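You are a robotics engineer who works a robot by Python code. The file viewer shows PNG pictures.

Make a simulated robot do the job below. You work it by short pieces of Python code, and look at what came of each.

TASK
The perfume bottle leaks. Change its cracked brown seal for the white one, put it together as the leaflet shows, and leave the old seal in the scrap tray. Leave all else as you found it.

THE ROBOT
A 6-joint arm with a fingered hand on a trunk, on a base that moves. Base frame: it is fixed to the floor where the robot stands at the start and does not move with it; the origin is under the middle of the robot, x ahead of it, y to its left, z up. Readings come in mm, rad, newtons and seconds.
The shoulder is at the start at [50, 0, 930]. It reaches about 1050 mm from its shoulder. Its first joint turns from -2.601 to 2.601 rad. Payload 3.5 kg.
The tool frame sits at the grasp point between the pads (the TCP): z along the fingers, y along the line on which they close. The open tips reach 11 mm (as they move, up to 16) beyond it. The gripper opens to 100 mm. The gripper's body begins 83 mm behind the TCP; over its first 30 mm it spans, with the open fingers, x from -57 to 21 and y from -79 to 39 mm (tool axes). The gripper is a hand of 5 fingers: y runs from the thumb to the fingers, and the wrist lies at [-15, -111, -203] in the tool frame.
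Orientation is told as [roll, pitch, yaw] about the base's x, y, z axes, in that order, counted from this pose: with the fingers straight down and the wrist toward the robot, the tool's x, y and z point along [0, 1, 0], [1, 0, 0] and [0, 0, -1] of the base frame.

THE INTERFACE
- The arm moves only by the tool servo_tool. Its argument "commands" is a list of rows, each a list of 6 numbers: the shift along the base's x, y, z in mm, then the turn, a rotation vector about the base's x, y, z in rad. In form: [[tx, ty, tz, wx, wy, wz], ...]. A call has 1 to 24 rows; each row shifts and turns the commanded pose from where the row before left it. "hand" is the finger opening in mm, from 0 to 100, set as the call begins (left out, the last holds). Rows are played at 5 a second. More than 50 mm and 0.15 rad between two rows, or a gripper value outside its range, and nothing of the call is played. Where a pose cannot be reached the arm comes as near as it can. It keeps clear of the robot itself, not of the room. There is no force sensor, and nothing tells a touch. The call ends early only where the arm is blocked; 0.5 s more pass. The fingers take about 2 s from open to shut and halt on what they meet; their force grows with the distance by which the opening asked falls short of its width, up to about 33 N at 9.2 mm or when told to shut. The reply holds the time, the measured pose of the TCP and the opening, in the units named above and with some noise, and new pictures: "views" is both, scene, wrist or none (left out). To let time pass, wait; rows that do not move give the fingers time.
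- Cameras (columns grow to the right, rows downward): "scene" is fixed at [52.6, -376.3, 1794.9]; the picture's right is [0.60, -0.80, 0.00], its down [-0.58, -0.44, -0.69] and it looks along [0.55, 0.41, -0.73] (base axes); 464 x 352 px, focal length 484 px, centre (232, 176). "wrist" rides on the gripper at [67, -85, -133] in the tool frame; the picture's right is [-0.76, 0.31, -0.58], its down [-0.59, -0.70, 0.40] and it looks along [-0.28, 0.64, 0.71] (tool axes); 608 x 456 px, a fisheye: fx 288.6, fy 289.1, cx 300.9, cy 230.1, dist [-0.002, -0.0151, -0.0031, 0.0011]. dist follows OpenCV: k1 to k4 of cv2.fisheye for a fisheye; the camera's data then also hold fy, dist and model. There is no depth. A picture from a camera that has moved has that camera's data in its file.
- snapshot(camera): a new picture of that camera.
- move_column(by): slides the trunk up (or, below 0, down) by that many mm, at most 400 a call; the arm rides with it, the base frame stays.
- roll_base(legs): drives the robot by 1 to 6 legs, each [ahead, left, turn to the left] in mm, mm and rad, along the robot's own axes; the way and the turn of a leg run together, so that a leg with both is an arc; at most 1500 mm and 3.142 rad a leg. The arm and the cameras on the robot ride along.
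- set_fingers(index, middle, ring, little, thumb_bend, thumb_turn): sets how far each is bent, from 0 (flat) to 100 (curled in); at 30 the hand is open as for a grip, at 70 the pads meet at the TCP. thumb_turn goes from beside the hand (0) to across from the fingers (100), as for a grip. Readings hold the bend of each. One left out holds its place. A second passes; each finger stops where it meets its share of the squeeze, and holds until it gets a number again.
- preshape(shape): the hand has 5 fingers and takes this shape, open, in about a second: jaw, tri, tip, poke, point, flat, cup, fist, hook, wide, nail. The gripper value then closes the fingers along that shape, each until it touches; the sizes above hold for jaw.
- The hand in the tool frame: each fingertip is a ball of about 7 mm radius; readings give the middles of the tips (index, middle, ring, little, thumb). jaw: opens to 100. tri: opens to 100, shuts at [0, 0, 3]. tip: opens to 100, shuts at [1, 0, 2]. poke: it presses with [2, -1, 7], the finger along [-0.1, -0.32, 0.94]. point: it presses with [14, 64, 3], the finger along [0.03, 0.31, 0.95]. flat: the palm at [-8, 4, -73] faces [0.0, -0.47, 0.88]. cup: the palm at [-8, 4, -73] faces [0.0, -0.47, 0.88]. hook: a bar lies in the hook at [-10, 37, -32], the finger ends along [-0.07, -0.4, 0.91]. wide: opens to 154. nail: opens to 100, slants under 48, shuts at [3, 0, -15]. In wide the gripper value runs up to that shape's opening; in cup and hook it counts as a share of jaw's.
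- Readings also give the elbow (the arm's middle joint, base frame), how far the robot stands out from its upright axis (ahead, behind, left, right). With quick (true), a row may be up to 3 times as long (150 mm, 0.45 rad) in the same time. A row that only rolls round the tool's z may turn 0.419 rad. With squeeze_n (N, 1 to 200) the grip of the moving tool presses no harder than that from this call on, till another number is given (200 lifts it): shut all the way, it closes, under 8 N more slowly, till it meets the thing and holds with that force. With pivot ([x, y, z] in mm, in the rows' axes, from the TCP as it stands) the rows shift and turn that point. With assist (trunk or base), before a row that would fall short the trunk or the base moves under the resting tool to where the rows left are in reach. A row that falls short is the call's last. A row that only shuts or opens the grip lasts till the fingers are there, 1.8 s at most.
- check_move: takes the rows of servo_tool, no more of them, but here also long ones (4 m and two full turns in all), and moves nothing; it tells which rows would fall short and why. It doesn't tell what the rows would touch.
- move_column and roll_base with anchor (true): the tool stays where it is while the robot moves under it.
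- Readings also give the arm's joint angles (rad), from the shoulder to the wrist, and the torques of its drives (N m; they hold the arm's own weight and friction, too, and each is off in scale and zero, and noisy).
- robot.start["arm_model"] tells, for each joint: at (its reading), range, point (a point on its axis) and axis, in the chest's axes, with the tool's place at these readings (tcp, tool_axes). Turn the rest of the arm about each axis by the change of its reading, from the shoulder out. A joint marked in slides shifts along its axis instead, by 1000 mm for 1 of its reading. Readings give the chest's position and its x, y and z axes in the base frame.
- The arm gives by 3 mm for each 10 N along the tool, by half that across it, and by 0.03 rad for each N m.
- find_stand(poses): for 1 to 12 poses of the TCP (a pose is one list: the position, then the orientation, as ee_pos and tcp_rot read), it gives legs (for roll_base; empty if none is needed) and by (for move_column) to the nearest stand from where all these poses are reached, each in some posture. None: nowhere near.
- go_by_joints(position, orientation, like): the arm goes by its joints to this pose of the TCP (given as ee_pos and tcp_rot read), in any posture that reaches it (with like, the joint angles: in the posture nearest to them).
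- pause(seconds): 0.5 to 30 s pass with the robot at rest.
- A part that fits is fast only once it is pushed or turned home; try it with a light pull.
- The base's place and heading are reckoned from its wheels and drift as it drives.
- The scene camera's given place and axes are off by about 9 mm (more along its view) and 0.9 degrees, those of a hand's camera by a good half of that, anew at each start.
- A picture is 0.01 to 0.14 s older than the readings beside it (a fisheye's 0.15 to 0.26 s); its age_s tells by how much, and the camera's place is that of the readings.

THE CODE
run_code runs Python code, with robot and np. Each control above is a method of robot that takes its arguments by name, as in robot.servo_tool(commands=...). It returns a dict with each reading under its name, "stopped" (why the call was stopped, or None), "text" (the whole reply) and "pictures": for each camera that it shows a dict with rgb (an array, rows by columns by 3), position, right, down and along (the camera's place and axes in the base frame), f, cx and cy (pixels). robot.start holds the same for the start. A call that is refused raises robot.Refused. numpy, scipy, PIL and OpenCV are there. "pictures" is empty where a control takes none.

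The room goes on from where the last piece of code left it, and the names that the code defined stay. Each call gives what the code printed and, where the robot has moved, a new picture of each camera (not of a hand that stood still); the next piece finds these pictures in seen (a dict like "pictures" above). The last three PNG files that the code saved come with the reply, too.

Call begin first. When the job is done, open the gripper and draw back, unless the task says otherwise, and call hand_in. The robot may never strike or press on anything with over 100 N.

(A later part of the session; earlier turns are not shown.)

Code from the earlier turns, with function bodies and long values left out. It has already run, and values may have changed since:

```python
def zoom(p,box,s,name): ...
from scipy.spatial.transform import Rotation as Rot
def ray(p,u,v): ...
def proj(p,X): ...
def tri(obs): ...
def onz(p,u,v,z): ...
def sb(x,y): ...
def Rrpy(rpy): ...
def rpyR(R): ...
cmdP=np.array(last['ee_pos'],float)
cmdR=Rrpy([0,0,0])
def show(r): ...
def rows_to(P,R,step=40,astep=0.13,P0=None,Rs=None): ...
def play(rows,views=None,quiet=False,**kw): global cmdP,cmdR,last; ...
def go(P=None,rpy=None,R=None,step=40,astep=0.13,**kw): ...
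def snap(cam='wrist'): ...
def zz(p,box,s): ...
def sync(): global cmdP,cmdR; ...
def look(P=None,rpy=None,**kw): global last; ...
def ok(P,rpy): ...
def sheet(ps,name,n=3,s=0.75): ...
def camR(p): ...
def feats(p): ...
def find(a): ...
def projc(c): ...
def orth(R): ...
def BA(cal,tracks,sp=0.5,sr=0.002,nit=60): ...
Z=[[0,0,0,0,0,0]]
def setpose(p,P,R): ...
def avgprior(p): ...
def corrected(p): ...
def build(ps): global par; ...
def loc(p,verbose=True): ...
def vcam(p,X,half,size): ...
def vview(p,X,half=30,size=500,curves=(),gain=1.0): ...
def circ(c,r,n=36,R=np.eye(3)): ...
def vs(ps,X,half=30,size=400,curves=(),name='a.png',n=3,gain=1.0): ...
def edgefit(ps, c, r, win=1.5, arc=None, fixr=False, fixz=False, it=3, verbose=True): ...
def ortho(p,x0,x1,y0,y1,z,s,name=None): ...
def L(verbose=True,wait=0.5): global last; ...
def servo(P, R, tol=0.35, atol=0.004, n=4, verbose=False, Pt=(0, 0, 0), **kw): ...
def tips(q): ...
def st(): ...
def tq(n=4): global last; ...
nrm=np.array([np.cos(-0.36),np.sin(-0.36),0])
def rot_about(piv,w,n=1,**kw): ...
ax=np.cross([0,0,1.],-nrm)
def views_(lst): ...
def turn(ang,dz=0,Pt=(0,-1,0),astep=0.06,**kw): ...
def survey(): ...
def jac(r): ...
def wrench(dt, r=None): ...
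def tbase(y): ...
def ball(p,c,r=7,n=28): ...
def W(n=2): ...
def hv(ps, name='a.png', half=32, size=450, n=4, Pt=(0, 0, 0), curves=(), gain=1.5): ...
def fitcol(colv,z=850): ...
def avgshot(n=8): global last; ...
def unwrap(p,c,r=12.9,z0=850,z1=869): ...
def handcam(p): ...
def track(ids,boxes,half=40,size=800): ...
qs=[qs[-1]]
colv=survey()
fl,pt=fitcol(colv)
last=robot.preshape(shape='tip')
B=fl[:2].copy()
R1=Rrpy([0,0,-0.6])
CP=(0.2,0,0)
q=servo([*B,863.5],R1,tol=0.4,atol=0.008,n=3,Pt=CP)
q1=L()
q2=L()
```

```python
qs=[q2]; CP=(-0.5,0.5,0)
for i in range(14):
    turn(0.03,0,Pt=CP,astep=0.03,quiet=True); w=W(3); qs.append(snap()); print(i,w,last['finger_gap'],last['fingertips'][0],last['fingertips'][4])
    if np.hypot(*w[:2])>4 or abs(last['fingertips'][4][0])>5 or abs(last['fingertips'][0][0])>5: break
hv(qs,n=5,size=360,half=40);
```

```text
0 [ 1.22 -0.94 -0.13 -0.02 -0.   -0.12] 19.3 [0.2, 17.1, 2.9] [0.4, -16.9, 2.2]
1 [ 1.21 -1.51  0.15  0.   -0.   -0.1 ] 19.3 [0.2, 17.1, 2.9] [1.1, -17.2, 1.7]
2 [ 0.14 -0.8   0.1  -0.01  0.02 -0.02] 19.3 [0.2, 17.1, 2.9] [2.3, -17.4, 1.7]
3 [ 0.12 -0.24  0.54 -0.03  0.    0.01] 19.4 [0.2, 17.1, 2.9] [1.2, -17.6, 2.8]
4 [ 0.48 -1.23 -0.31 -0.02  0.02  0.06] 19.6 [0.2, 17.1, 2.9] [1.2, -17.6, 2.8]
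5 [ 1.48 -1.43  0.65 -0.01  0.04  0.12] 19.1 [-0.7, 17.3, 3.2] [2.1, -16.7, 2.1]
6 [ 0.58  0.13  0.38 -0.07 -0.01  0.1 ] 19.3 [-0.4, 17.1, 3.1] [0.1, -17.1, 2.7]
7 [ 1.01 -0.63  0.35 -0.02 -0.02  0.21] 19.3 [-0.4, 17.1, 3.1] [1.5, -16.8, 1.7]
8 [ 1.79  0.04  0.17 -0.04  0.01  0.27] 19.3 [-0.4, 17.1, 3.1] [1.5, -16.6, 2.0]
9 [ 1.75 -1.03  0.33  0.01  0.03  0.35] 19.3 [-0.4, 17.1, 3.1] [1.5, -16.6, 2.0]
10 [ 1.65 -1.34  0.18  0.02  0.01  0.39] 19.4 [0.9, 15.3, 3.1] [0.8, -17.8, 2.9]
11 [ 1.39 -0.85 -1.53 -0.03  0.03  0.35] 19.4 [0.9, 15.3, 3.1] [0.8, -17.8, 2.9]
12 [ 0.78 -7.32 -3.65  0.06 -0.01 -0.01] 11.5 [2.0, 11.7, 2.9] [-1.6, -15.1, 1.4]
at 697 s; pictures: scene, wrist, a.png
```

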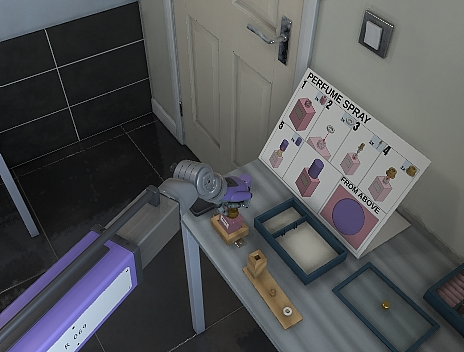

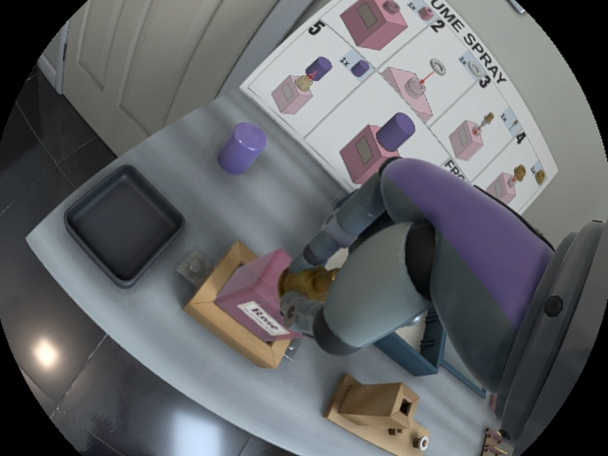

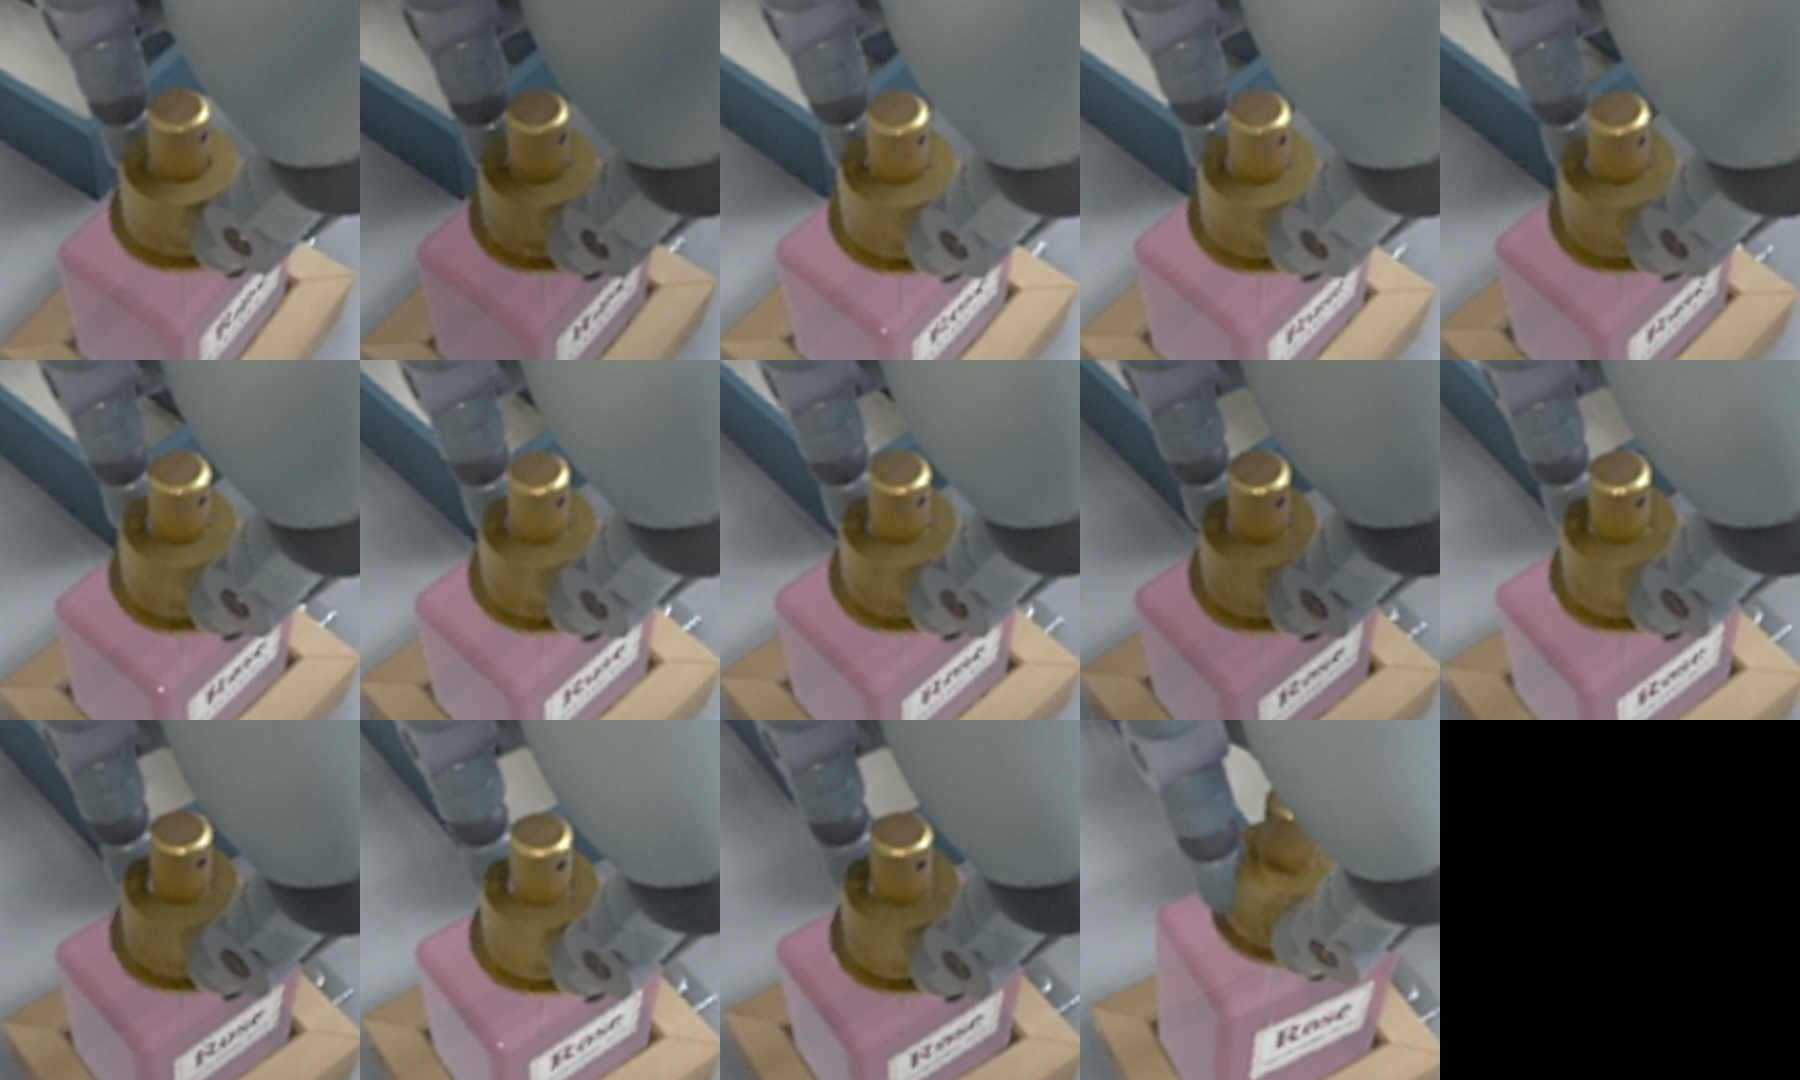

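```python
go(cmdP+cmdR[:,0]*20,step=1.2,quiet=True); print(W()); st()
go(cmdP+[0,0,50],step=10,quiet=True); play(Z,hand=80,quiet=True)
colv=survey(); fl,pt=fitcol(colv); print('pump top - flange',pt[2]-fl[2])
pk=vs(colv,[643,69,860],half=35,size=500,n=4,curves=[circ(fl[:3],fl[3]),circ(pt[:3],pt[3])]);
```

```text
[ 0.21  0.04 -0.2  -0.04 -0.   -0.06]
  gap 10.9 tips [[1.4, 13.1, 2.8], [-9.6, -12.7, -32.1], [0.7, -14.1, 2.8]] tq [-0.14, 16.13, -0.22, -2.79, -0.32, 0.64, 0.05]
loc n 522 d [-0.18 -0.03  0.65] TCP [599.38  42.96 912.17] rpy(mrad) [  -1.2    4.5 -499.9] sd [0.13 0.15 0.27]
loc n 568 d [ 0.48  0.15 -1.05] TCP [628.64  11.01 908.6 ] rpy(mrad) [ 0.   3.3 -5.4] sd [0.08 0.11 0.18]
loc n 459 d [ 0.05 -0.21 -0.3 ] TCP [657.95  51.08 915.85] rpy(mrad) [ 0.6  4.1 -5.3] sd [0.11 0.11 0.2 ]
loc n 283 d [-0.17  0.   -0.74] TCP [678.76  21.4  913.1 ] rpy(mrad) [ -1.2  -1.4 601.5] sd [0.1  0.13 0.19]
circle [643.87  68.6  849.53  16.9 ] n 132 mad 0.159
circle [643.46  68.86 883.41   6.3 ] n 132 mad 0.177
pump top - flange 33.88115379836108
at 712 s; pictures: scene, wrist, a.png
```

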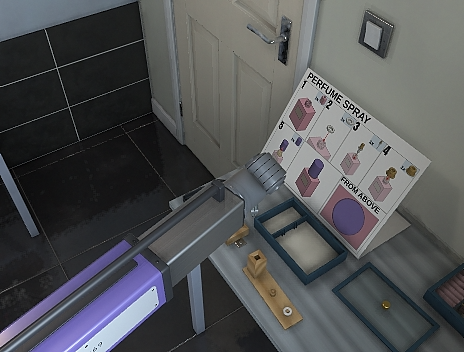

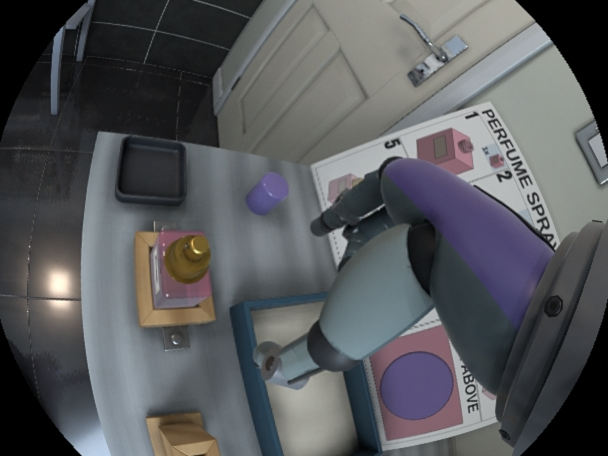

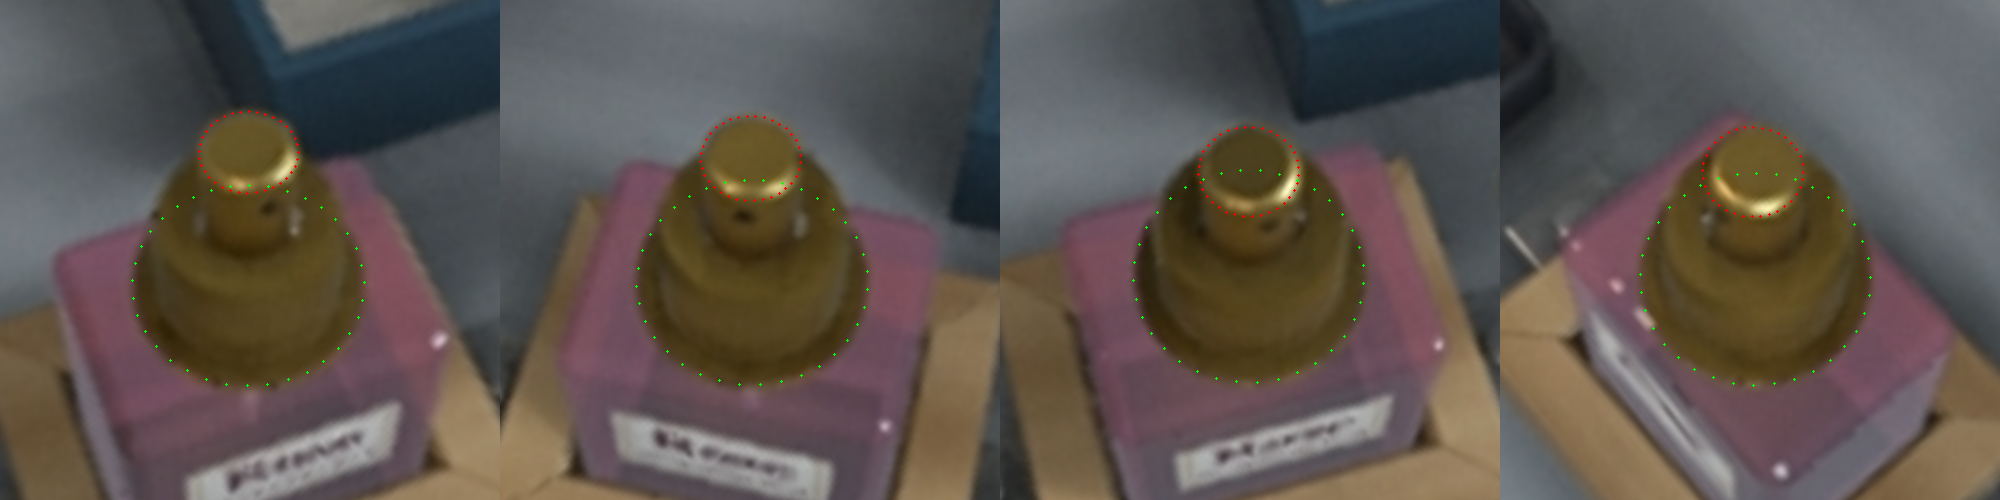

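```python
B=fl[:2].copy(); R1=Rrpy([0,0,-0.36]); CP=(0.3,0,0)
go([*B,912],R=R1,quiet=True,hand=44); go([*B,866],step=8,quiet=True)
q=servo([*B,863],R1,tol=0.4,atol=0.008,n=3,Pt=CP); print(W(3))
play(Z,hand=32,quiet=True,squeeze_n=200); play(Z*2,hand=20,quiet=True); play(Z*2,hand=12,quiet=True); q1=L(); st(); print(W(3))
seatP,seatR=cmdP.copy(),cmdR.copy()
for i in range(16):
    go(cmdP-nrm*1.0+[0,0,0.2],R=Rot.from_rotvec(ax*0.007).as_matrix()@cmdR,quiet=True); w=W(1); print(i,w)
    if -w[:3]@nrm>7 or abs(last['fingertips'][4][0])>4: break
q2=L(); st()
vs([q,q1,q2],[635,69,850],half=50,size=500);
```

```text
servo it 3 err [-0.02  0.84 -0.27] ang mrad [-1.23  0.73 -4.79] TCP [643.79  67.48 863.27]
[-0.08 -0.06  0.19 -0.03  0.02 -0.03]
loc n 472 d [ 0.72 -1.28 -1.15] TCP [643.34  67.31 864.02] rpy(mrad) [   0.5    1.4 -359.7] sd [0.12 0.13 0.24]
  gap 17.1 tips [[4.9, 14.3, 3.8], [-8.9, -15.2, -49.1], [-2.6, -18.6, 1.8]] tq [1.21, 14.31, -0.44, -5.01, -0.68, -0.27, -0.17]
[-5.45 -3.81 -3.13  0.06 -0.01 -0.02]
0 [-7.76 -4.94 -4.87  0.06 -0.07  0.21]
loc n 454 d [-0.1  -0.59  0.2 ] TCP [645.09  70.36 866.03] rpy(mrad) [   1.9  -10.4 -357.4] sd [0.13 0.15 0.23]
  gap 0.5 tips [[2.1, 6.6, 2.6], [-8.5, -13.1, -33.8], [9.5, 0.6, -0.9]] tq [3.32, 10.39, -0.25, -11.62, -0.8, -1.53, -0.34]
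at 729 s; pictures: scene, wrist, a.png
```

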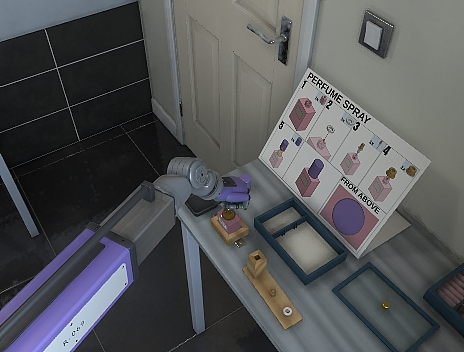

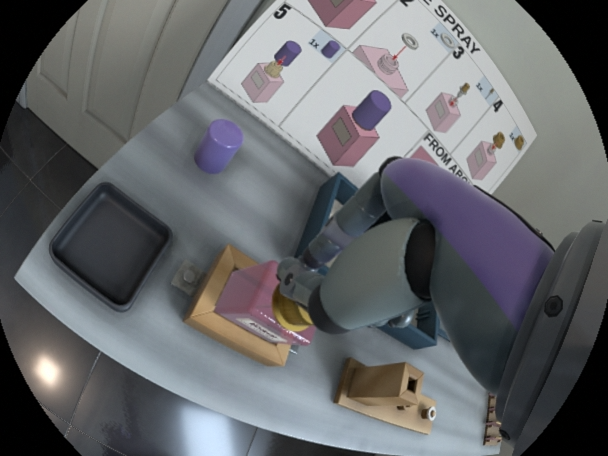

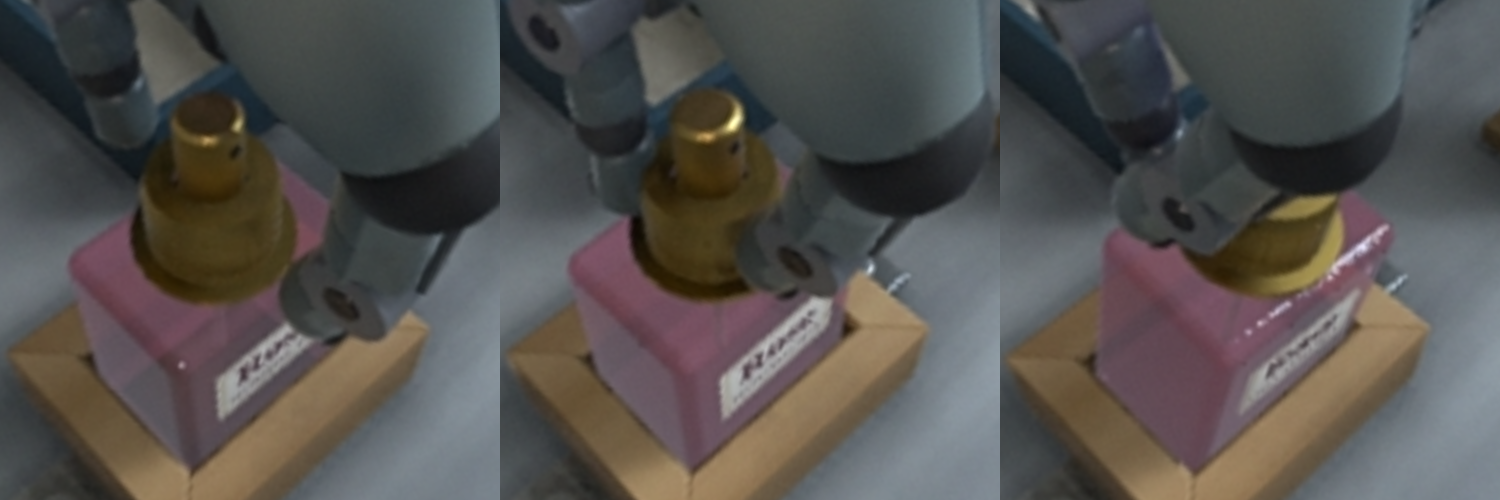

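```python
for i in range(5):
    go(cmdP+[3.5,2,0.3],step=1,quiet=True); print(i,W(0))
go(cmdP+[14,12,2],step=1.2,quiet=True); print(W()); st()
go(cmdP+[0,0,50],step=10,quiet=True); last=robot.preshape(shape='tri'); play(Z,hand=80,quiet=True)
colv=survey(); fl,pt=fitcol(colv); print('pump top - flange',pt[2]-fl[2])
pk=vs(colv,[643,69,860],half=35,size=500,n=4,curves=[circ(fl[:3],fl[3]),circ(pt[:3],pt[3])]);
```

```text
0 [-14.24  -5.27  -5.18  -0.02  -0.12   0.07]
1 [-23.22  -8.96  -7.26   0.09  -0.05   0.31]
2 [-14.03  -5.32  -5.79   0.06  -0.12   0.2 ]
3 [-2.53 -4.33 -5.83  0.07  0.02  0.2 ]
4 [-0.79 -1.35 -0.29  0.02 -0.04 -0.03]
[ 0.12  0.17  0.45 -0.02  0.06 -0.01]
  gap 11.0 tips [[0.9, 12.8, 3.3], [-9.3, -12.1, -32.4], [0.5, -14.1, 2.7]] tq [0.33, 16.94, 0.47, -2.56, -0.39, 0.59, -0.02]
loc n 531 d [-0.61  0.12 -0.26] TCP [599.42  42.9  912.15] rpy(mrad) [  -0.5    1.7 -502.5] sd [0.13 0.13 0.24]
loc n 545 d [-0.24  0.15 -1.61] TCP [629.21  12.25 908.33] rpy(mrad) [ 1.1 -4.  -2.5] sd [0.09 0.11 0.17]
loc n 493 d [ 1.03  0.16 -0.94] TCP [659.55  53.22 915.77] rpy(mrad) [-0.9  1.1 -3.1] sd [0.1  0.12 0.18]
loc n 289 d [-0.17 -0.56 -0.41] TCP [680.23  22.24 913.21] rpy(mrad) [ -3.1   4.4 597.4] sd [0.11 0.15 0.21]
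circle [643.8   69.55 850.3   16.9 ] n 132 mad 0.092
circle [643.46  69.72 883.83   6.3 ] n 132 mad 0.328
pump top - flange 33.528642345158914
at 752 s; pictures: scene, wrist, a.png
```

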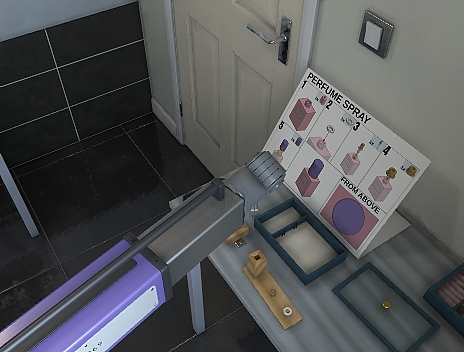

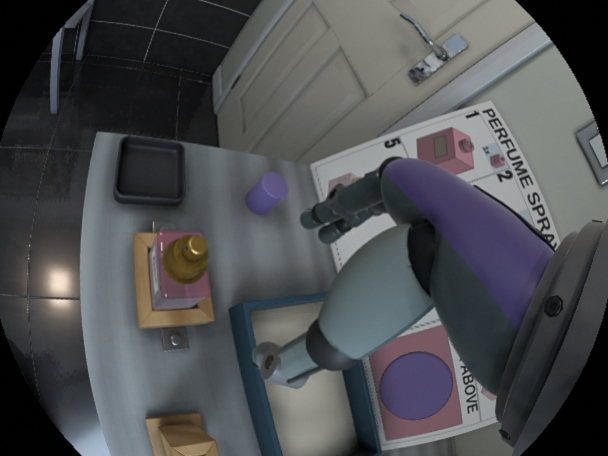

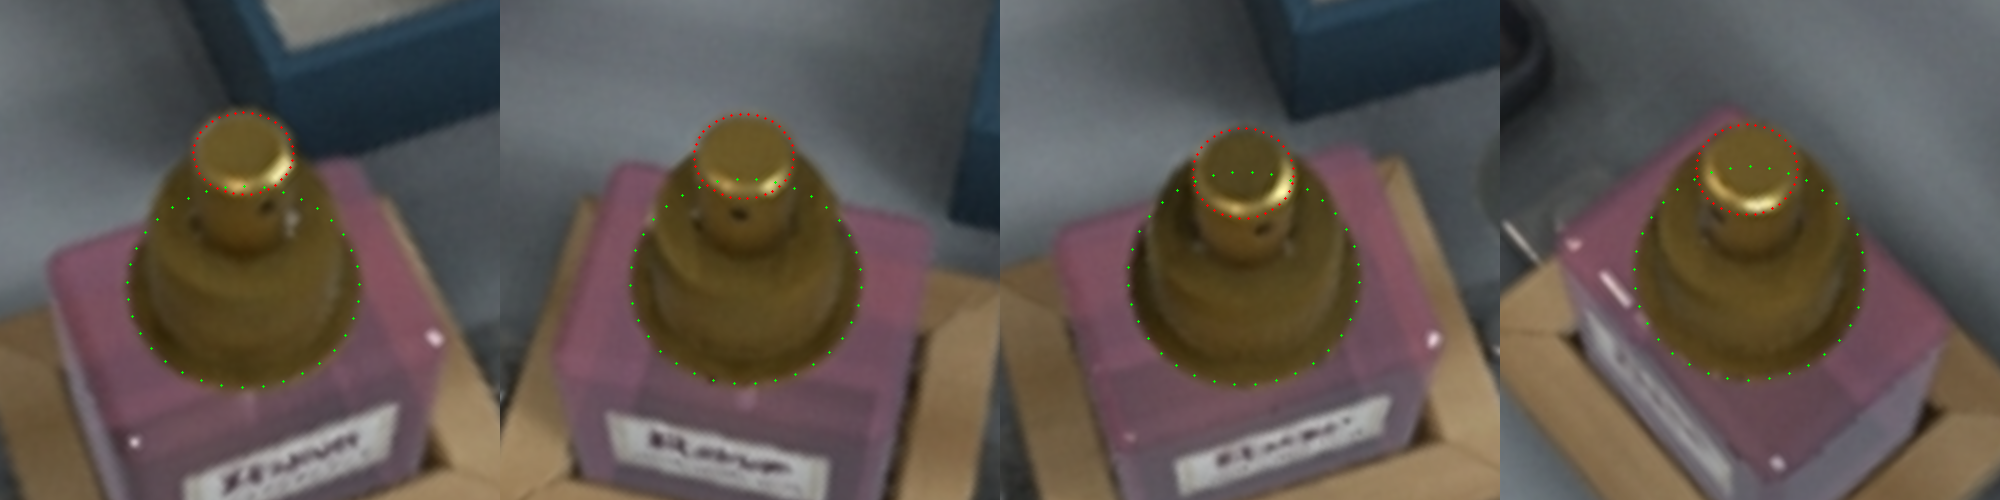

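```python
assert np.hypot(*(fl[:2]-pt[:2]))<1 and np.hypot(*(fl[:2]-[643.6,69]))<2
B=fl[:2].copy(); R1=Rrpy([0,0,-1.0]); CP=(-0.3,0.3,0)
go([*B,912],R=R1,quiet=True,hand=44); go([*B,866],step=8,quiet=True)
q=servo([*B,864],R1,tol=0.4,atol=0.008,n=3,Pt=CP); print(W(4))
play(Z,hand=28,quiet=True,squeeze_n=8); play(Z*3,hand=0,squeeze_n=8,quiet=True); q1=L(); st(); print(W(4))
qs=[q,q1]
for i in range(10):
    turn(0.05,0.02,Pt=CP,astep=0.025,quiet=True); w=W(5); qs.append(snap()); print(i,w,last['fingertips'][4])
    if np.hypot(*w[:2])>3 or abs(last['fingertips'][4][0])>4: break
hv(qs,n=6,size=300,half=40);
```

```text
servo it 3 err [-0.05  0.27  0.07] ang mrad [ 0.89 -0.57 -5.47] TCP [643.93  69.7  863.93]
[-0.   -0.2   0.07  0.02 -0.    0.04]
loc n 238 d [ 1.65  1.21 -0.37] TCP [644.46  69.48 863.83] rpy(mrad) [  -1.2   -0.2 -994.3] sd [0.28 0.19 0.34]
  gap 20.1 tips [[9.7, 15.7, 3.4], [-7.8, 15.3, 2.9], [-1.2, -19.4, 3.6]] tq [0.69, 17.41, -0.17, -2.67, -0.86, 0.17, 0.04]
[ 0.39 -0.71 -0.08 -0.01  0.01 -0.03]
0 [ 0.82  0.24 -0.02  0.01  0.02  0.02] [-1.2, -19.4, 3.6]
1 [ 0.79 -0.55  0.19 -0.01  0.    0.04] [-0.4, -19.2, 3.3]
2 [ 0.96 -0.48 -0.38  0.01 -0.    0.09] [0.1, -20.4, 3.1]
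3 [ 0.55  0.6  -0.48 -0.01  0.01  0.13] [0.2, -18.3, 2.8]
4 [ 0.49  0.88  0.04 -0.01 -0.    0.11] [0.2, -18.3, 2.8]
5 [-0.48  0.07 -1.87 -0.    0.01  0.12] [0.1, -19.1, 3.2]
6 [-0.37 -2.05 -1.27  0.02 -0.01  0.11] [-0.6, -18.6, 3.1]
7 [ 0.63 -1.36  0.05 -0.01  0.02  0.07] [-0.3, -18.7, 3.6]
8 [-0.13 -1.95 -1.79  0.02  0.01  0.12] [1.3, -19.6, 2.6]
9 [-0.38 -2.44 -0.85  0.02  0.01  0.12] [1.3, -19.6, 2.6]
at 800 s; pictures: scene, wrist, a.png
```

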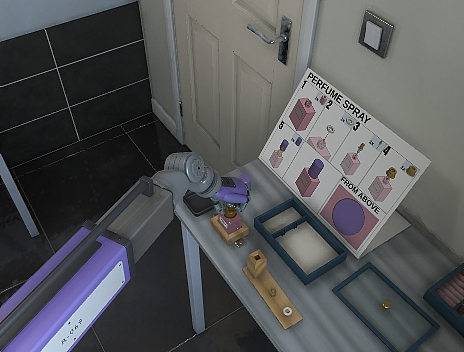

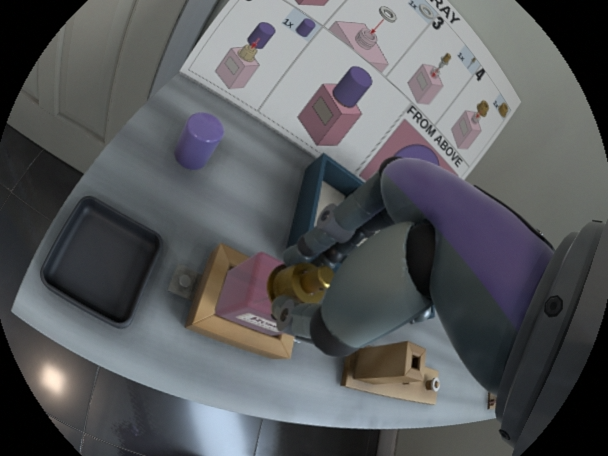

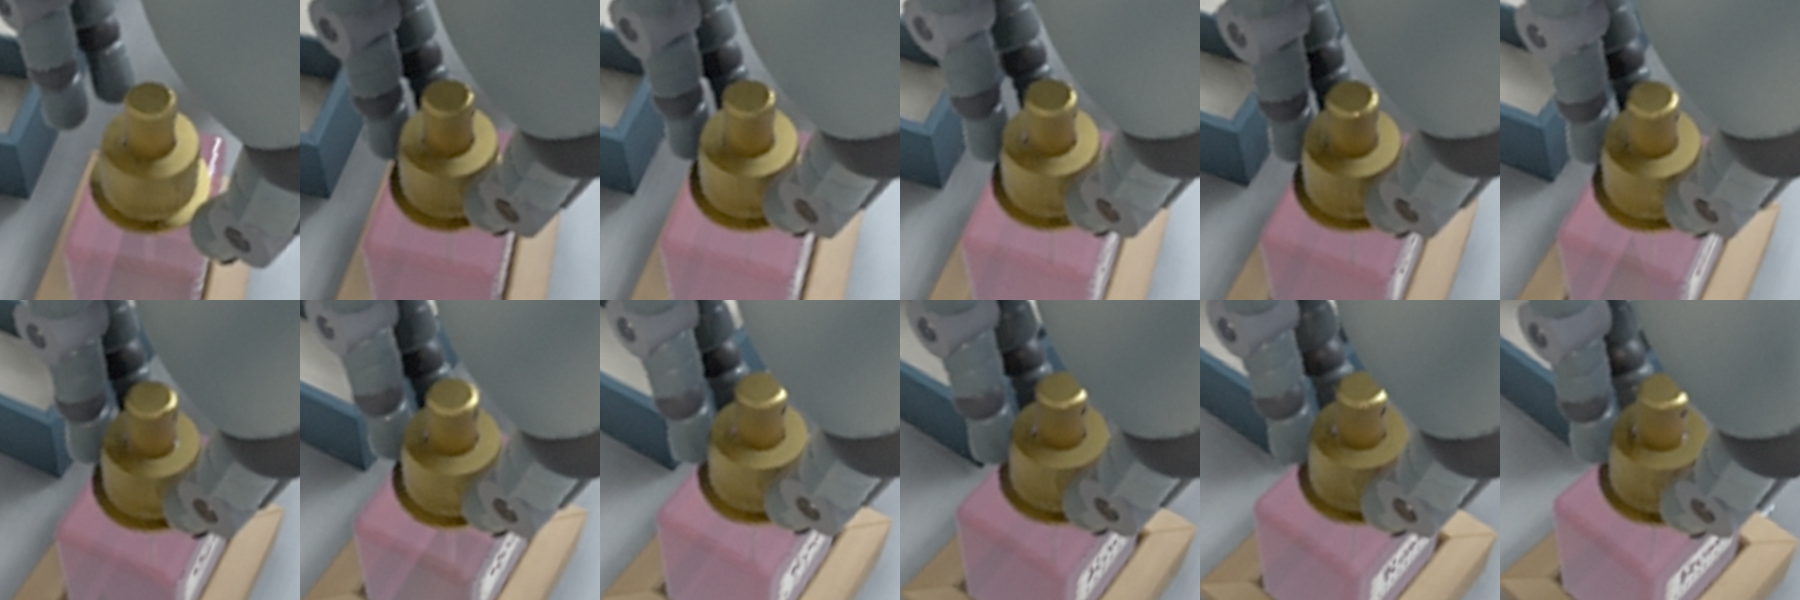

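```python
play(Z,hand=24,quiet=True); play(Z,hand=44,quiet=True); R1=Rrpy([0,0,-0.36]); go([*B,864],R=R1,quiet=True); qa=L()
fl=edgefit([qa],[*B,850],16.9,arc=(0,100),win=2.5,fixr=True,fixz=True); B=fl[:2].copy(); CP=(0,0,0)
q=servo([*B,862.5],R1,tol=0.4,atol=0.008,n=3,Pt=CP)
play(Z,hand=30,quiet=True); play(Z*3,hand=0,squeeze_n=15,quiet=True); q1=L(); st(); w=W(3); print(w)
seatP,seatR=cmdP.copy(),cmdR.copy()
for i in range(18):
    if -w[:3]@nrm>7.5 or abs(last['fingertips'][4][0])>4: break
    go(cmdP-nrm*1.0+[0,0,0.2],R=Rot.from_rotvec(ax*0.007).as_matrix()@cmdR,quiet=True); w=W(1); print(i,w)
q2=L(); st()
vs([q,q1,q2],[635,69,850],half=50,size=500);
```

```text
loc n 468 d [-0.23  0.87  0.57] TCP [643.55  72.57 865.34] rpy(mrad) [  -1.9    3.1 -365. ] sd [0.12 0.13 0.21]
circle [643.52  69.42 850.    16.9 ] n 33 mad 0.173
servo it 2 err [0.01 0.39 0.54] ang mrad [-0.34 -0.3  -0.07] TCP [643.51  69.02 861.96]
loc n 434 d [ 0.59 -0.15 -0.26] TCP [643.69  68.97 861.72] rpy(mrad) [  -0.3    0.3 -360.8] sd [0.15 0.14 0.24]
  gap 19.5 tips [[9.2, 14.3, 4.3], [-9.2, 15.4, 3.8], [0.1, -18.8, 3.4]] tq [0.01, 16.91, -0.38, -3.5, -0.36, 0.67, -0.05]
[ 0.14  0.46  0.49 -0.01  0.01  0.  ]
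0 [-0.6   0.63  0.04  0.06 -0.09  0.08]
1 [-1.21  1.7  -1.85 -0.09 -0.07 -0.02]
2 [-1.3   0.7   1.1   0.01  0.04  0.09]
3 [-2.02  1.75 -1.05 -0.06 -0.1  -0.02]
4 [-3.07  3.68 -1.3  -0.08 -0.03  0.01]
5 [-2.36  2.28 -0.05 -0.02 -0.03  0.01]
6 [-3.4   4.13 -2.22 -0.01 -0.04 -0.03]
7 [-3.5   3.95 -0.85 -0.06 -0.04  0.11]
8 [-4.97  1.57 -1.57  0.02  0.02  0.06]
9 [-8.15  1.06  0.4  -0.04 -0.06  0.07]
loc n 462 d [-0.12 -0.43 -0.18] TCP [636.47  72.15 864.24] rpy(mrad) [  -1.2  -73.1 -362.3] sd [0.13 0.15 0.21]
  gap 16.7 tips [[8.7, 13.9, 3.8], [-11.0, 15.0, 3.0], [-0.1, -17.4, 3.1]] tq [-1.29, 14.01, -0.38, -11.78, 0.04, -0.57, -0.22]
at 822 s; pictures: scene, wrist, a.png
```

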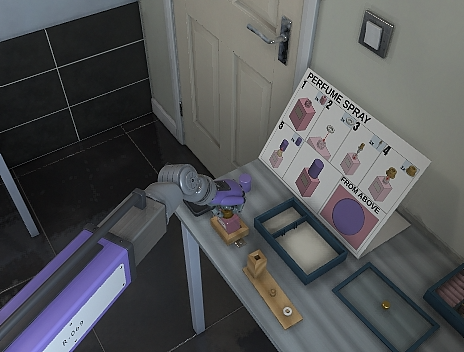

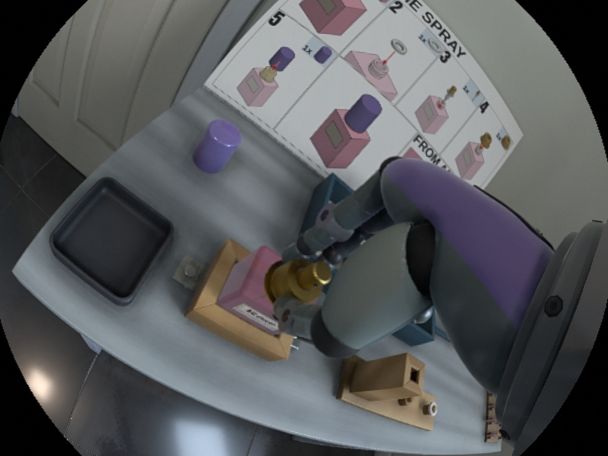

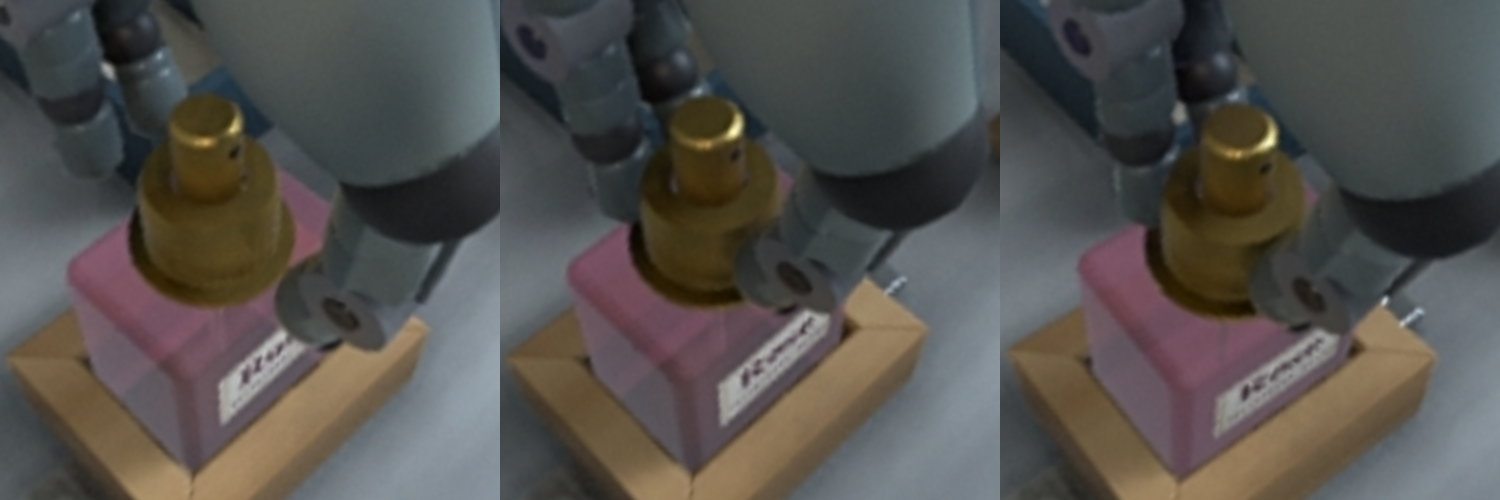

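```python
qs=[q2]; npl=0
for i in range(10):
    go(cmdP-cmdR[:,2]*1,quiet=True); w=W(2); npl+=1; qq=L(wait=0,verbose=False); qs.append(qq); print(i,w,qq['P'],last['fingertips'][4])
    if w[2]>16 or abs(last['fingertips'][4][0])>4 or qq['P'][2]>869.5: break
st()
vs(qs,[635,69,850],half=45,size=400,n=4);
```

```text
0 [-6.47  1.37  2.61 -0.04 -0.08 -0.02] [636.45  72.03 864.28] [0.3, -19.6, 3.1]
1 [-7.41  2.24  5.   -0.04 -0.05  0.07] [636.04  72.22 864.93] [-0.5, -17.8, 3.3]
2 [-6.33  1.61  4.89 -0.02 -0.03 -0.01] [636.11  72.1  864.96] [-0.5, -17.8, 3.3]
3 [-6.11  1.6   6.43 -0.01 -0.03 -0.02] [635.89  72.04 865.39] [-0.5, -17.8, 3.3]
4 [-6.34  1.4   9.12 -0.01 -0.04  0.04] [635.82  71.96 865.85] [-0.5, -17.8, 3.3]
5 [-6.12  1.09  9.33 -0.02 -0.06  0.03] [635.57  71.87 866.4 ] [-0.5, -17.8, 3.3]
6 [-6.1   1.11  9.96  0.01 -0.04 -0.01] [635.49  71.9  867.28] [0.0, -18.7, 2.8]
7 [-6.36  1.03 10.77 -0.   -0.05  0.03] [635.03  71.86 868.1 ] [0.0, -18.7, 2.8]
8 [-6.65  2.32 10.59 -0.04 -0.04 -0.03] [635.06  71.29 868.43] [0.0, -18.7, 2.8]
9 [-5.79  3.06 11.4  -0.03 -0.05 -0.  ] [634.51  71.77 869.98] [0.0, -18.7, 2.8]
  gap 17.3 tips [[9.8, 15.0, 4.3], [-7.1, 14.8, 4.6], [0.0, -18.7, 2.8]] tq [-2.25, 22.49, -0.3, -9.77, -0.25, 1.0, 0.04]
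at 837 s; pictures: scene, wrist, a.png
```

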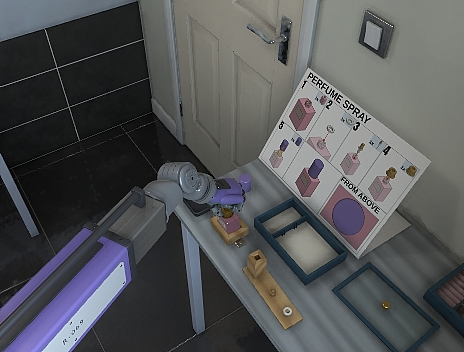

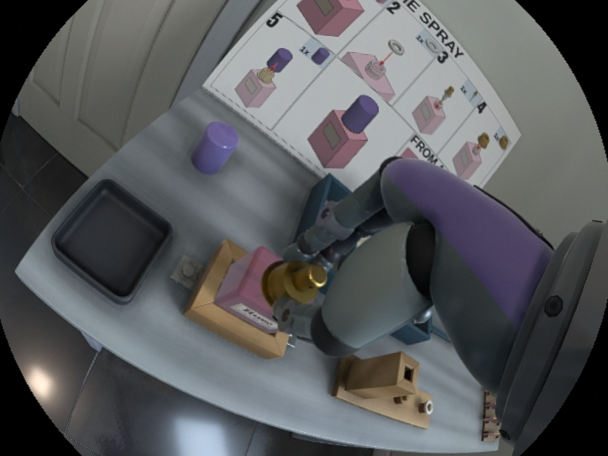

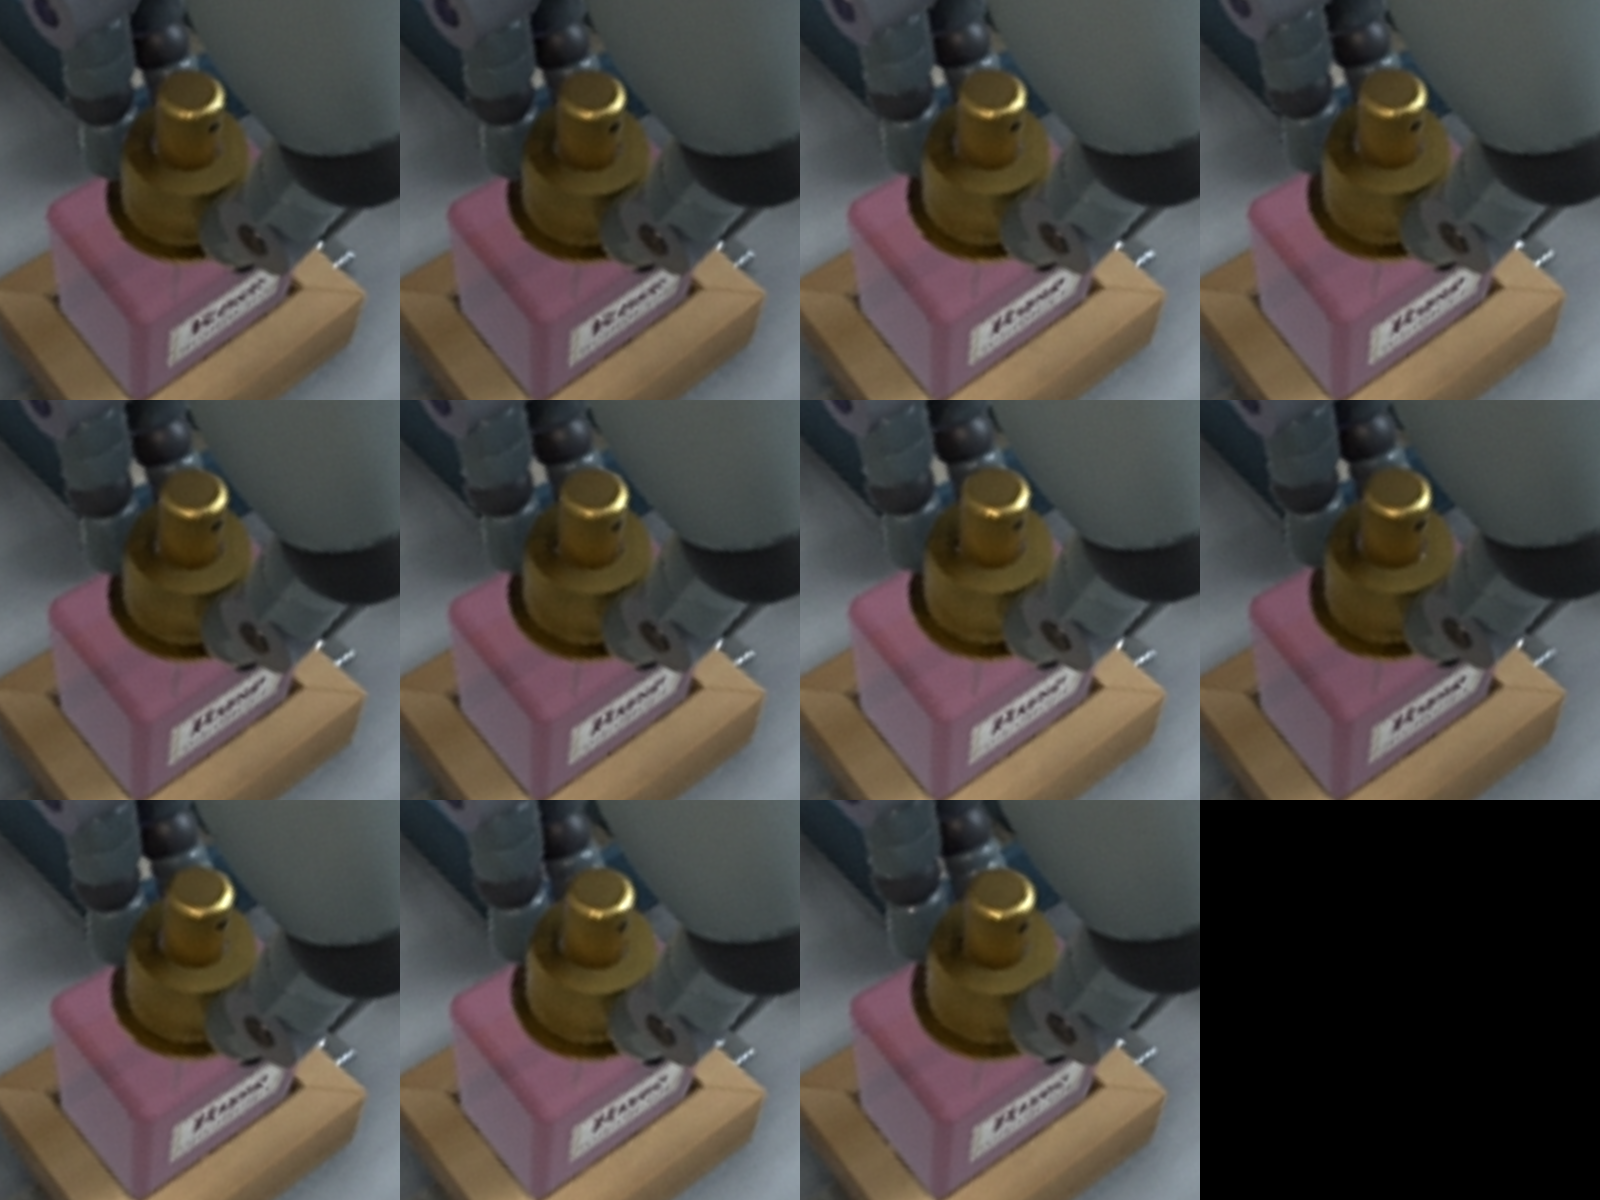

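```python
go(cmdP+cmdR[:,2]*5,step=1,quiet=True); print(W(1))
go(seatP+[0,0,4],R=seatR,step=1,astep=0.012,quiet=True); print(W(1))
play(Z,hand=26,quiet=True); play(Z,hand=46,quiet=True); qa=L()
fl=edgefit([qa],[*B,850],16.9,arc=(0,100),win=2.5,fixr=True,fixz=True)
go(cmdP+[0,0,60],step=10,quiet=True); go([600,80,1000],[0,0,0],quiet=True,hand=100)
fd=[]
for b in [0,15,30,45,55,62,70,80,90,100]:
    last=robot.set_fingers(index=b,middle=0,ring=0,little=0,thumb_bend=0,thumb_turn=100)
    last=robot.pause(seconds=0.5)
    print(b,last['bend'],last['fingertips']); fd.append(snap())
sheet(fd[::2]+[fd[-1]],'a.png')
```

```text
[-4.07  1.37  3.15  0.   -0.02 -0.05]
[ 0.65 -0.27  1.38  0.01 -0.02 -0.  ]
loc n 455 d [-0.34  0.08  0.01] TCP [644.27  70.79 865.81] rpy(mrad) [   1.7   -2.  -361.7] sd [0.13 0.13 0.21]
circle [644.06  69.68 850.    16.9 ] n 33 mad 0.162
0 [16.0, 5.0, 73.0, 79.0, 0.0, 97.0] [[10.2, 74.9, -10.3], [-11.1, 94.9, -17.3], [-26.6, 9.2, -12.6], [-36.9, 1.5, -25.9], [2.9, -68.4, -0.4]]
15 [15.0, 0.0, 33.0, 54.0, 1.0, 100.0] [[8.6, 75.9, -11.4], [-10.4, 102.1, -22.6], [-28.9, 55.6, -5.7], [-42.6, 34.1, -17.9], [3.7, -69.8, -1.9]]
30 [30.0, 0.0, 9.0, 11.0, 10.0, 99.0] [[6.0, 56.0, -0.4], [-10.4, 102.1, -22.6], [-31.8, 84.6, -19.0], [-51.9, 66.8, -33.0], [2.5, -77.6, -5.0]]
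45 [43.0, 0.0, 0.0, 0.0, 14.0, 94.0] [[6.1, 39.8, 4.0], [-10.4, 102.1, -22.6], [-32.9, 92.4, -26.0], [-54.0, 73.6, -39.9], [3.2, -74.3, -2.3]]
55 [47.0, 0.0, 0.0, 0.0, 9.0, 98.0] [[5.9, 33.9, 4.9], [-10.4, 102.1, -22.6], [-32.9, 92.4, -26.0], [-54.0, 73.6, -39.9], [1.3, -78.3, -4.3]]
62 [63.0, 0.0, 0.0, 0.0, 13.0, 95.0] [[6.1, 17.9, 4.5], [-10.4, 102.1, -22.6], [-32.9, 92.4, -26.0], [-54.0, 73.6, -39.9], [2.0, -74.8, -2.2]]
70 [70.0, 0.0, 0.0, 0.0, 8.0, 97.0] [[5.5, 6.9, 2.3], [-10.4, 102.1, -22.6], [-32.9, 92.4, -26.0], [-54.0, 73.6, -39.9], [1.4, -77.7, -3.5]]
80 [73.0, 0.0, 0.0, 0.0, 11.0, 96.0] [[6.2, 0.4, 0.6], [-10.4, 102.1, -22.6], [-32.9, 92.4, -26.0], [-54.0, 73.6, -39.9], [1.9, -76.0, -3.5]]
90 [77.0, 0.0, 0.0, 0.0, 12.0, 94.0] [[4.9, -4.0, -4.2], [-10.4, 102.1, -22.6], [-32.9, 92.4, -26.0], [-54.0, 73.6, -39.9], [3.0, -75.1, -2.1]]
100 [84.0, 0.0, 0.0, 0.0, 8.0, 99.0] [[5.5, -13.4, -14.6], [-10.4, 102.1, -22.6], [-32.9, 92.4, -26.0], [-54.0, 73.6, -39.9], [3.2, -77.3, -4.4]]
at 865 s; pictures: scene, wrist, a.png
```

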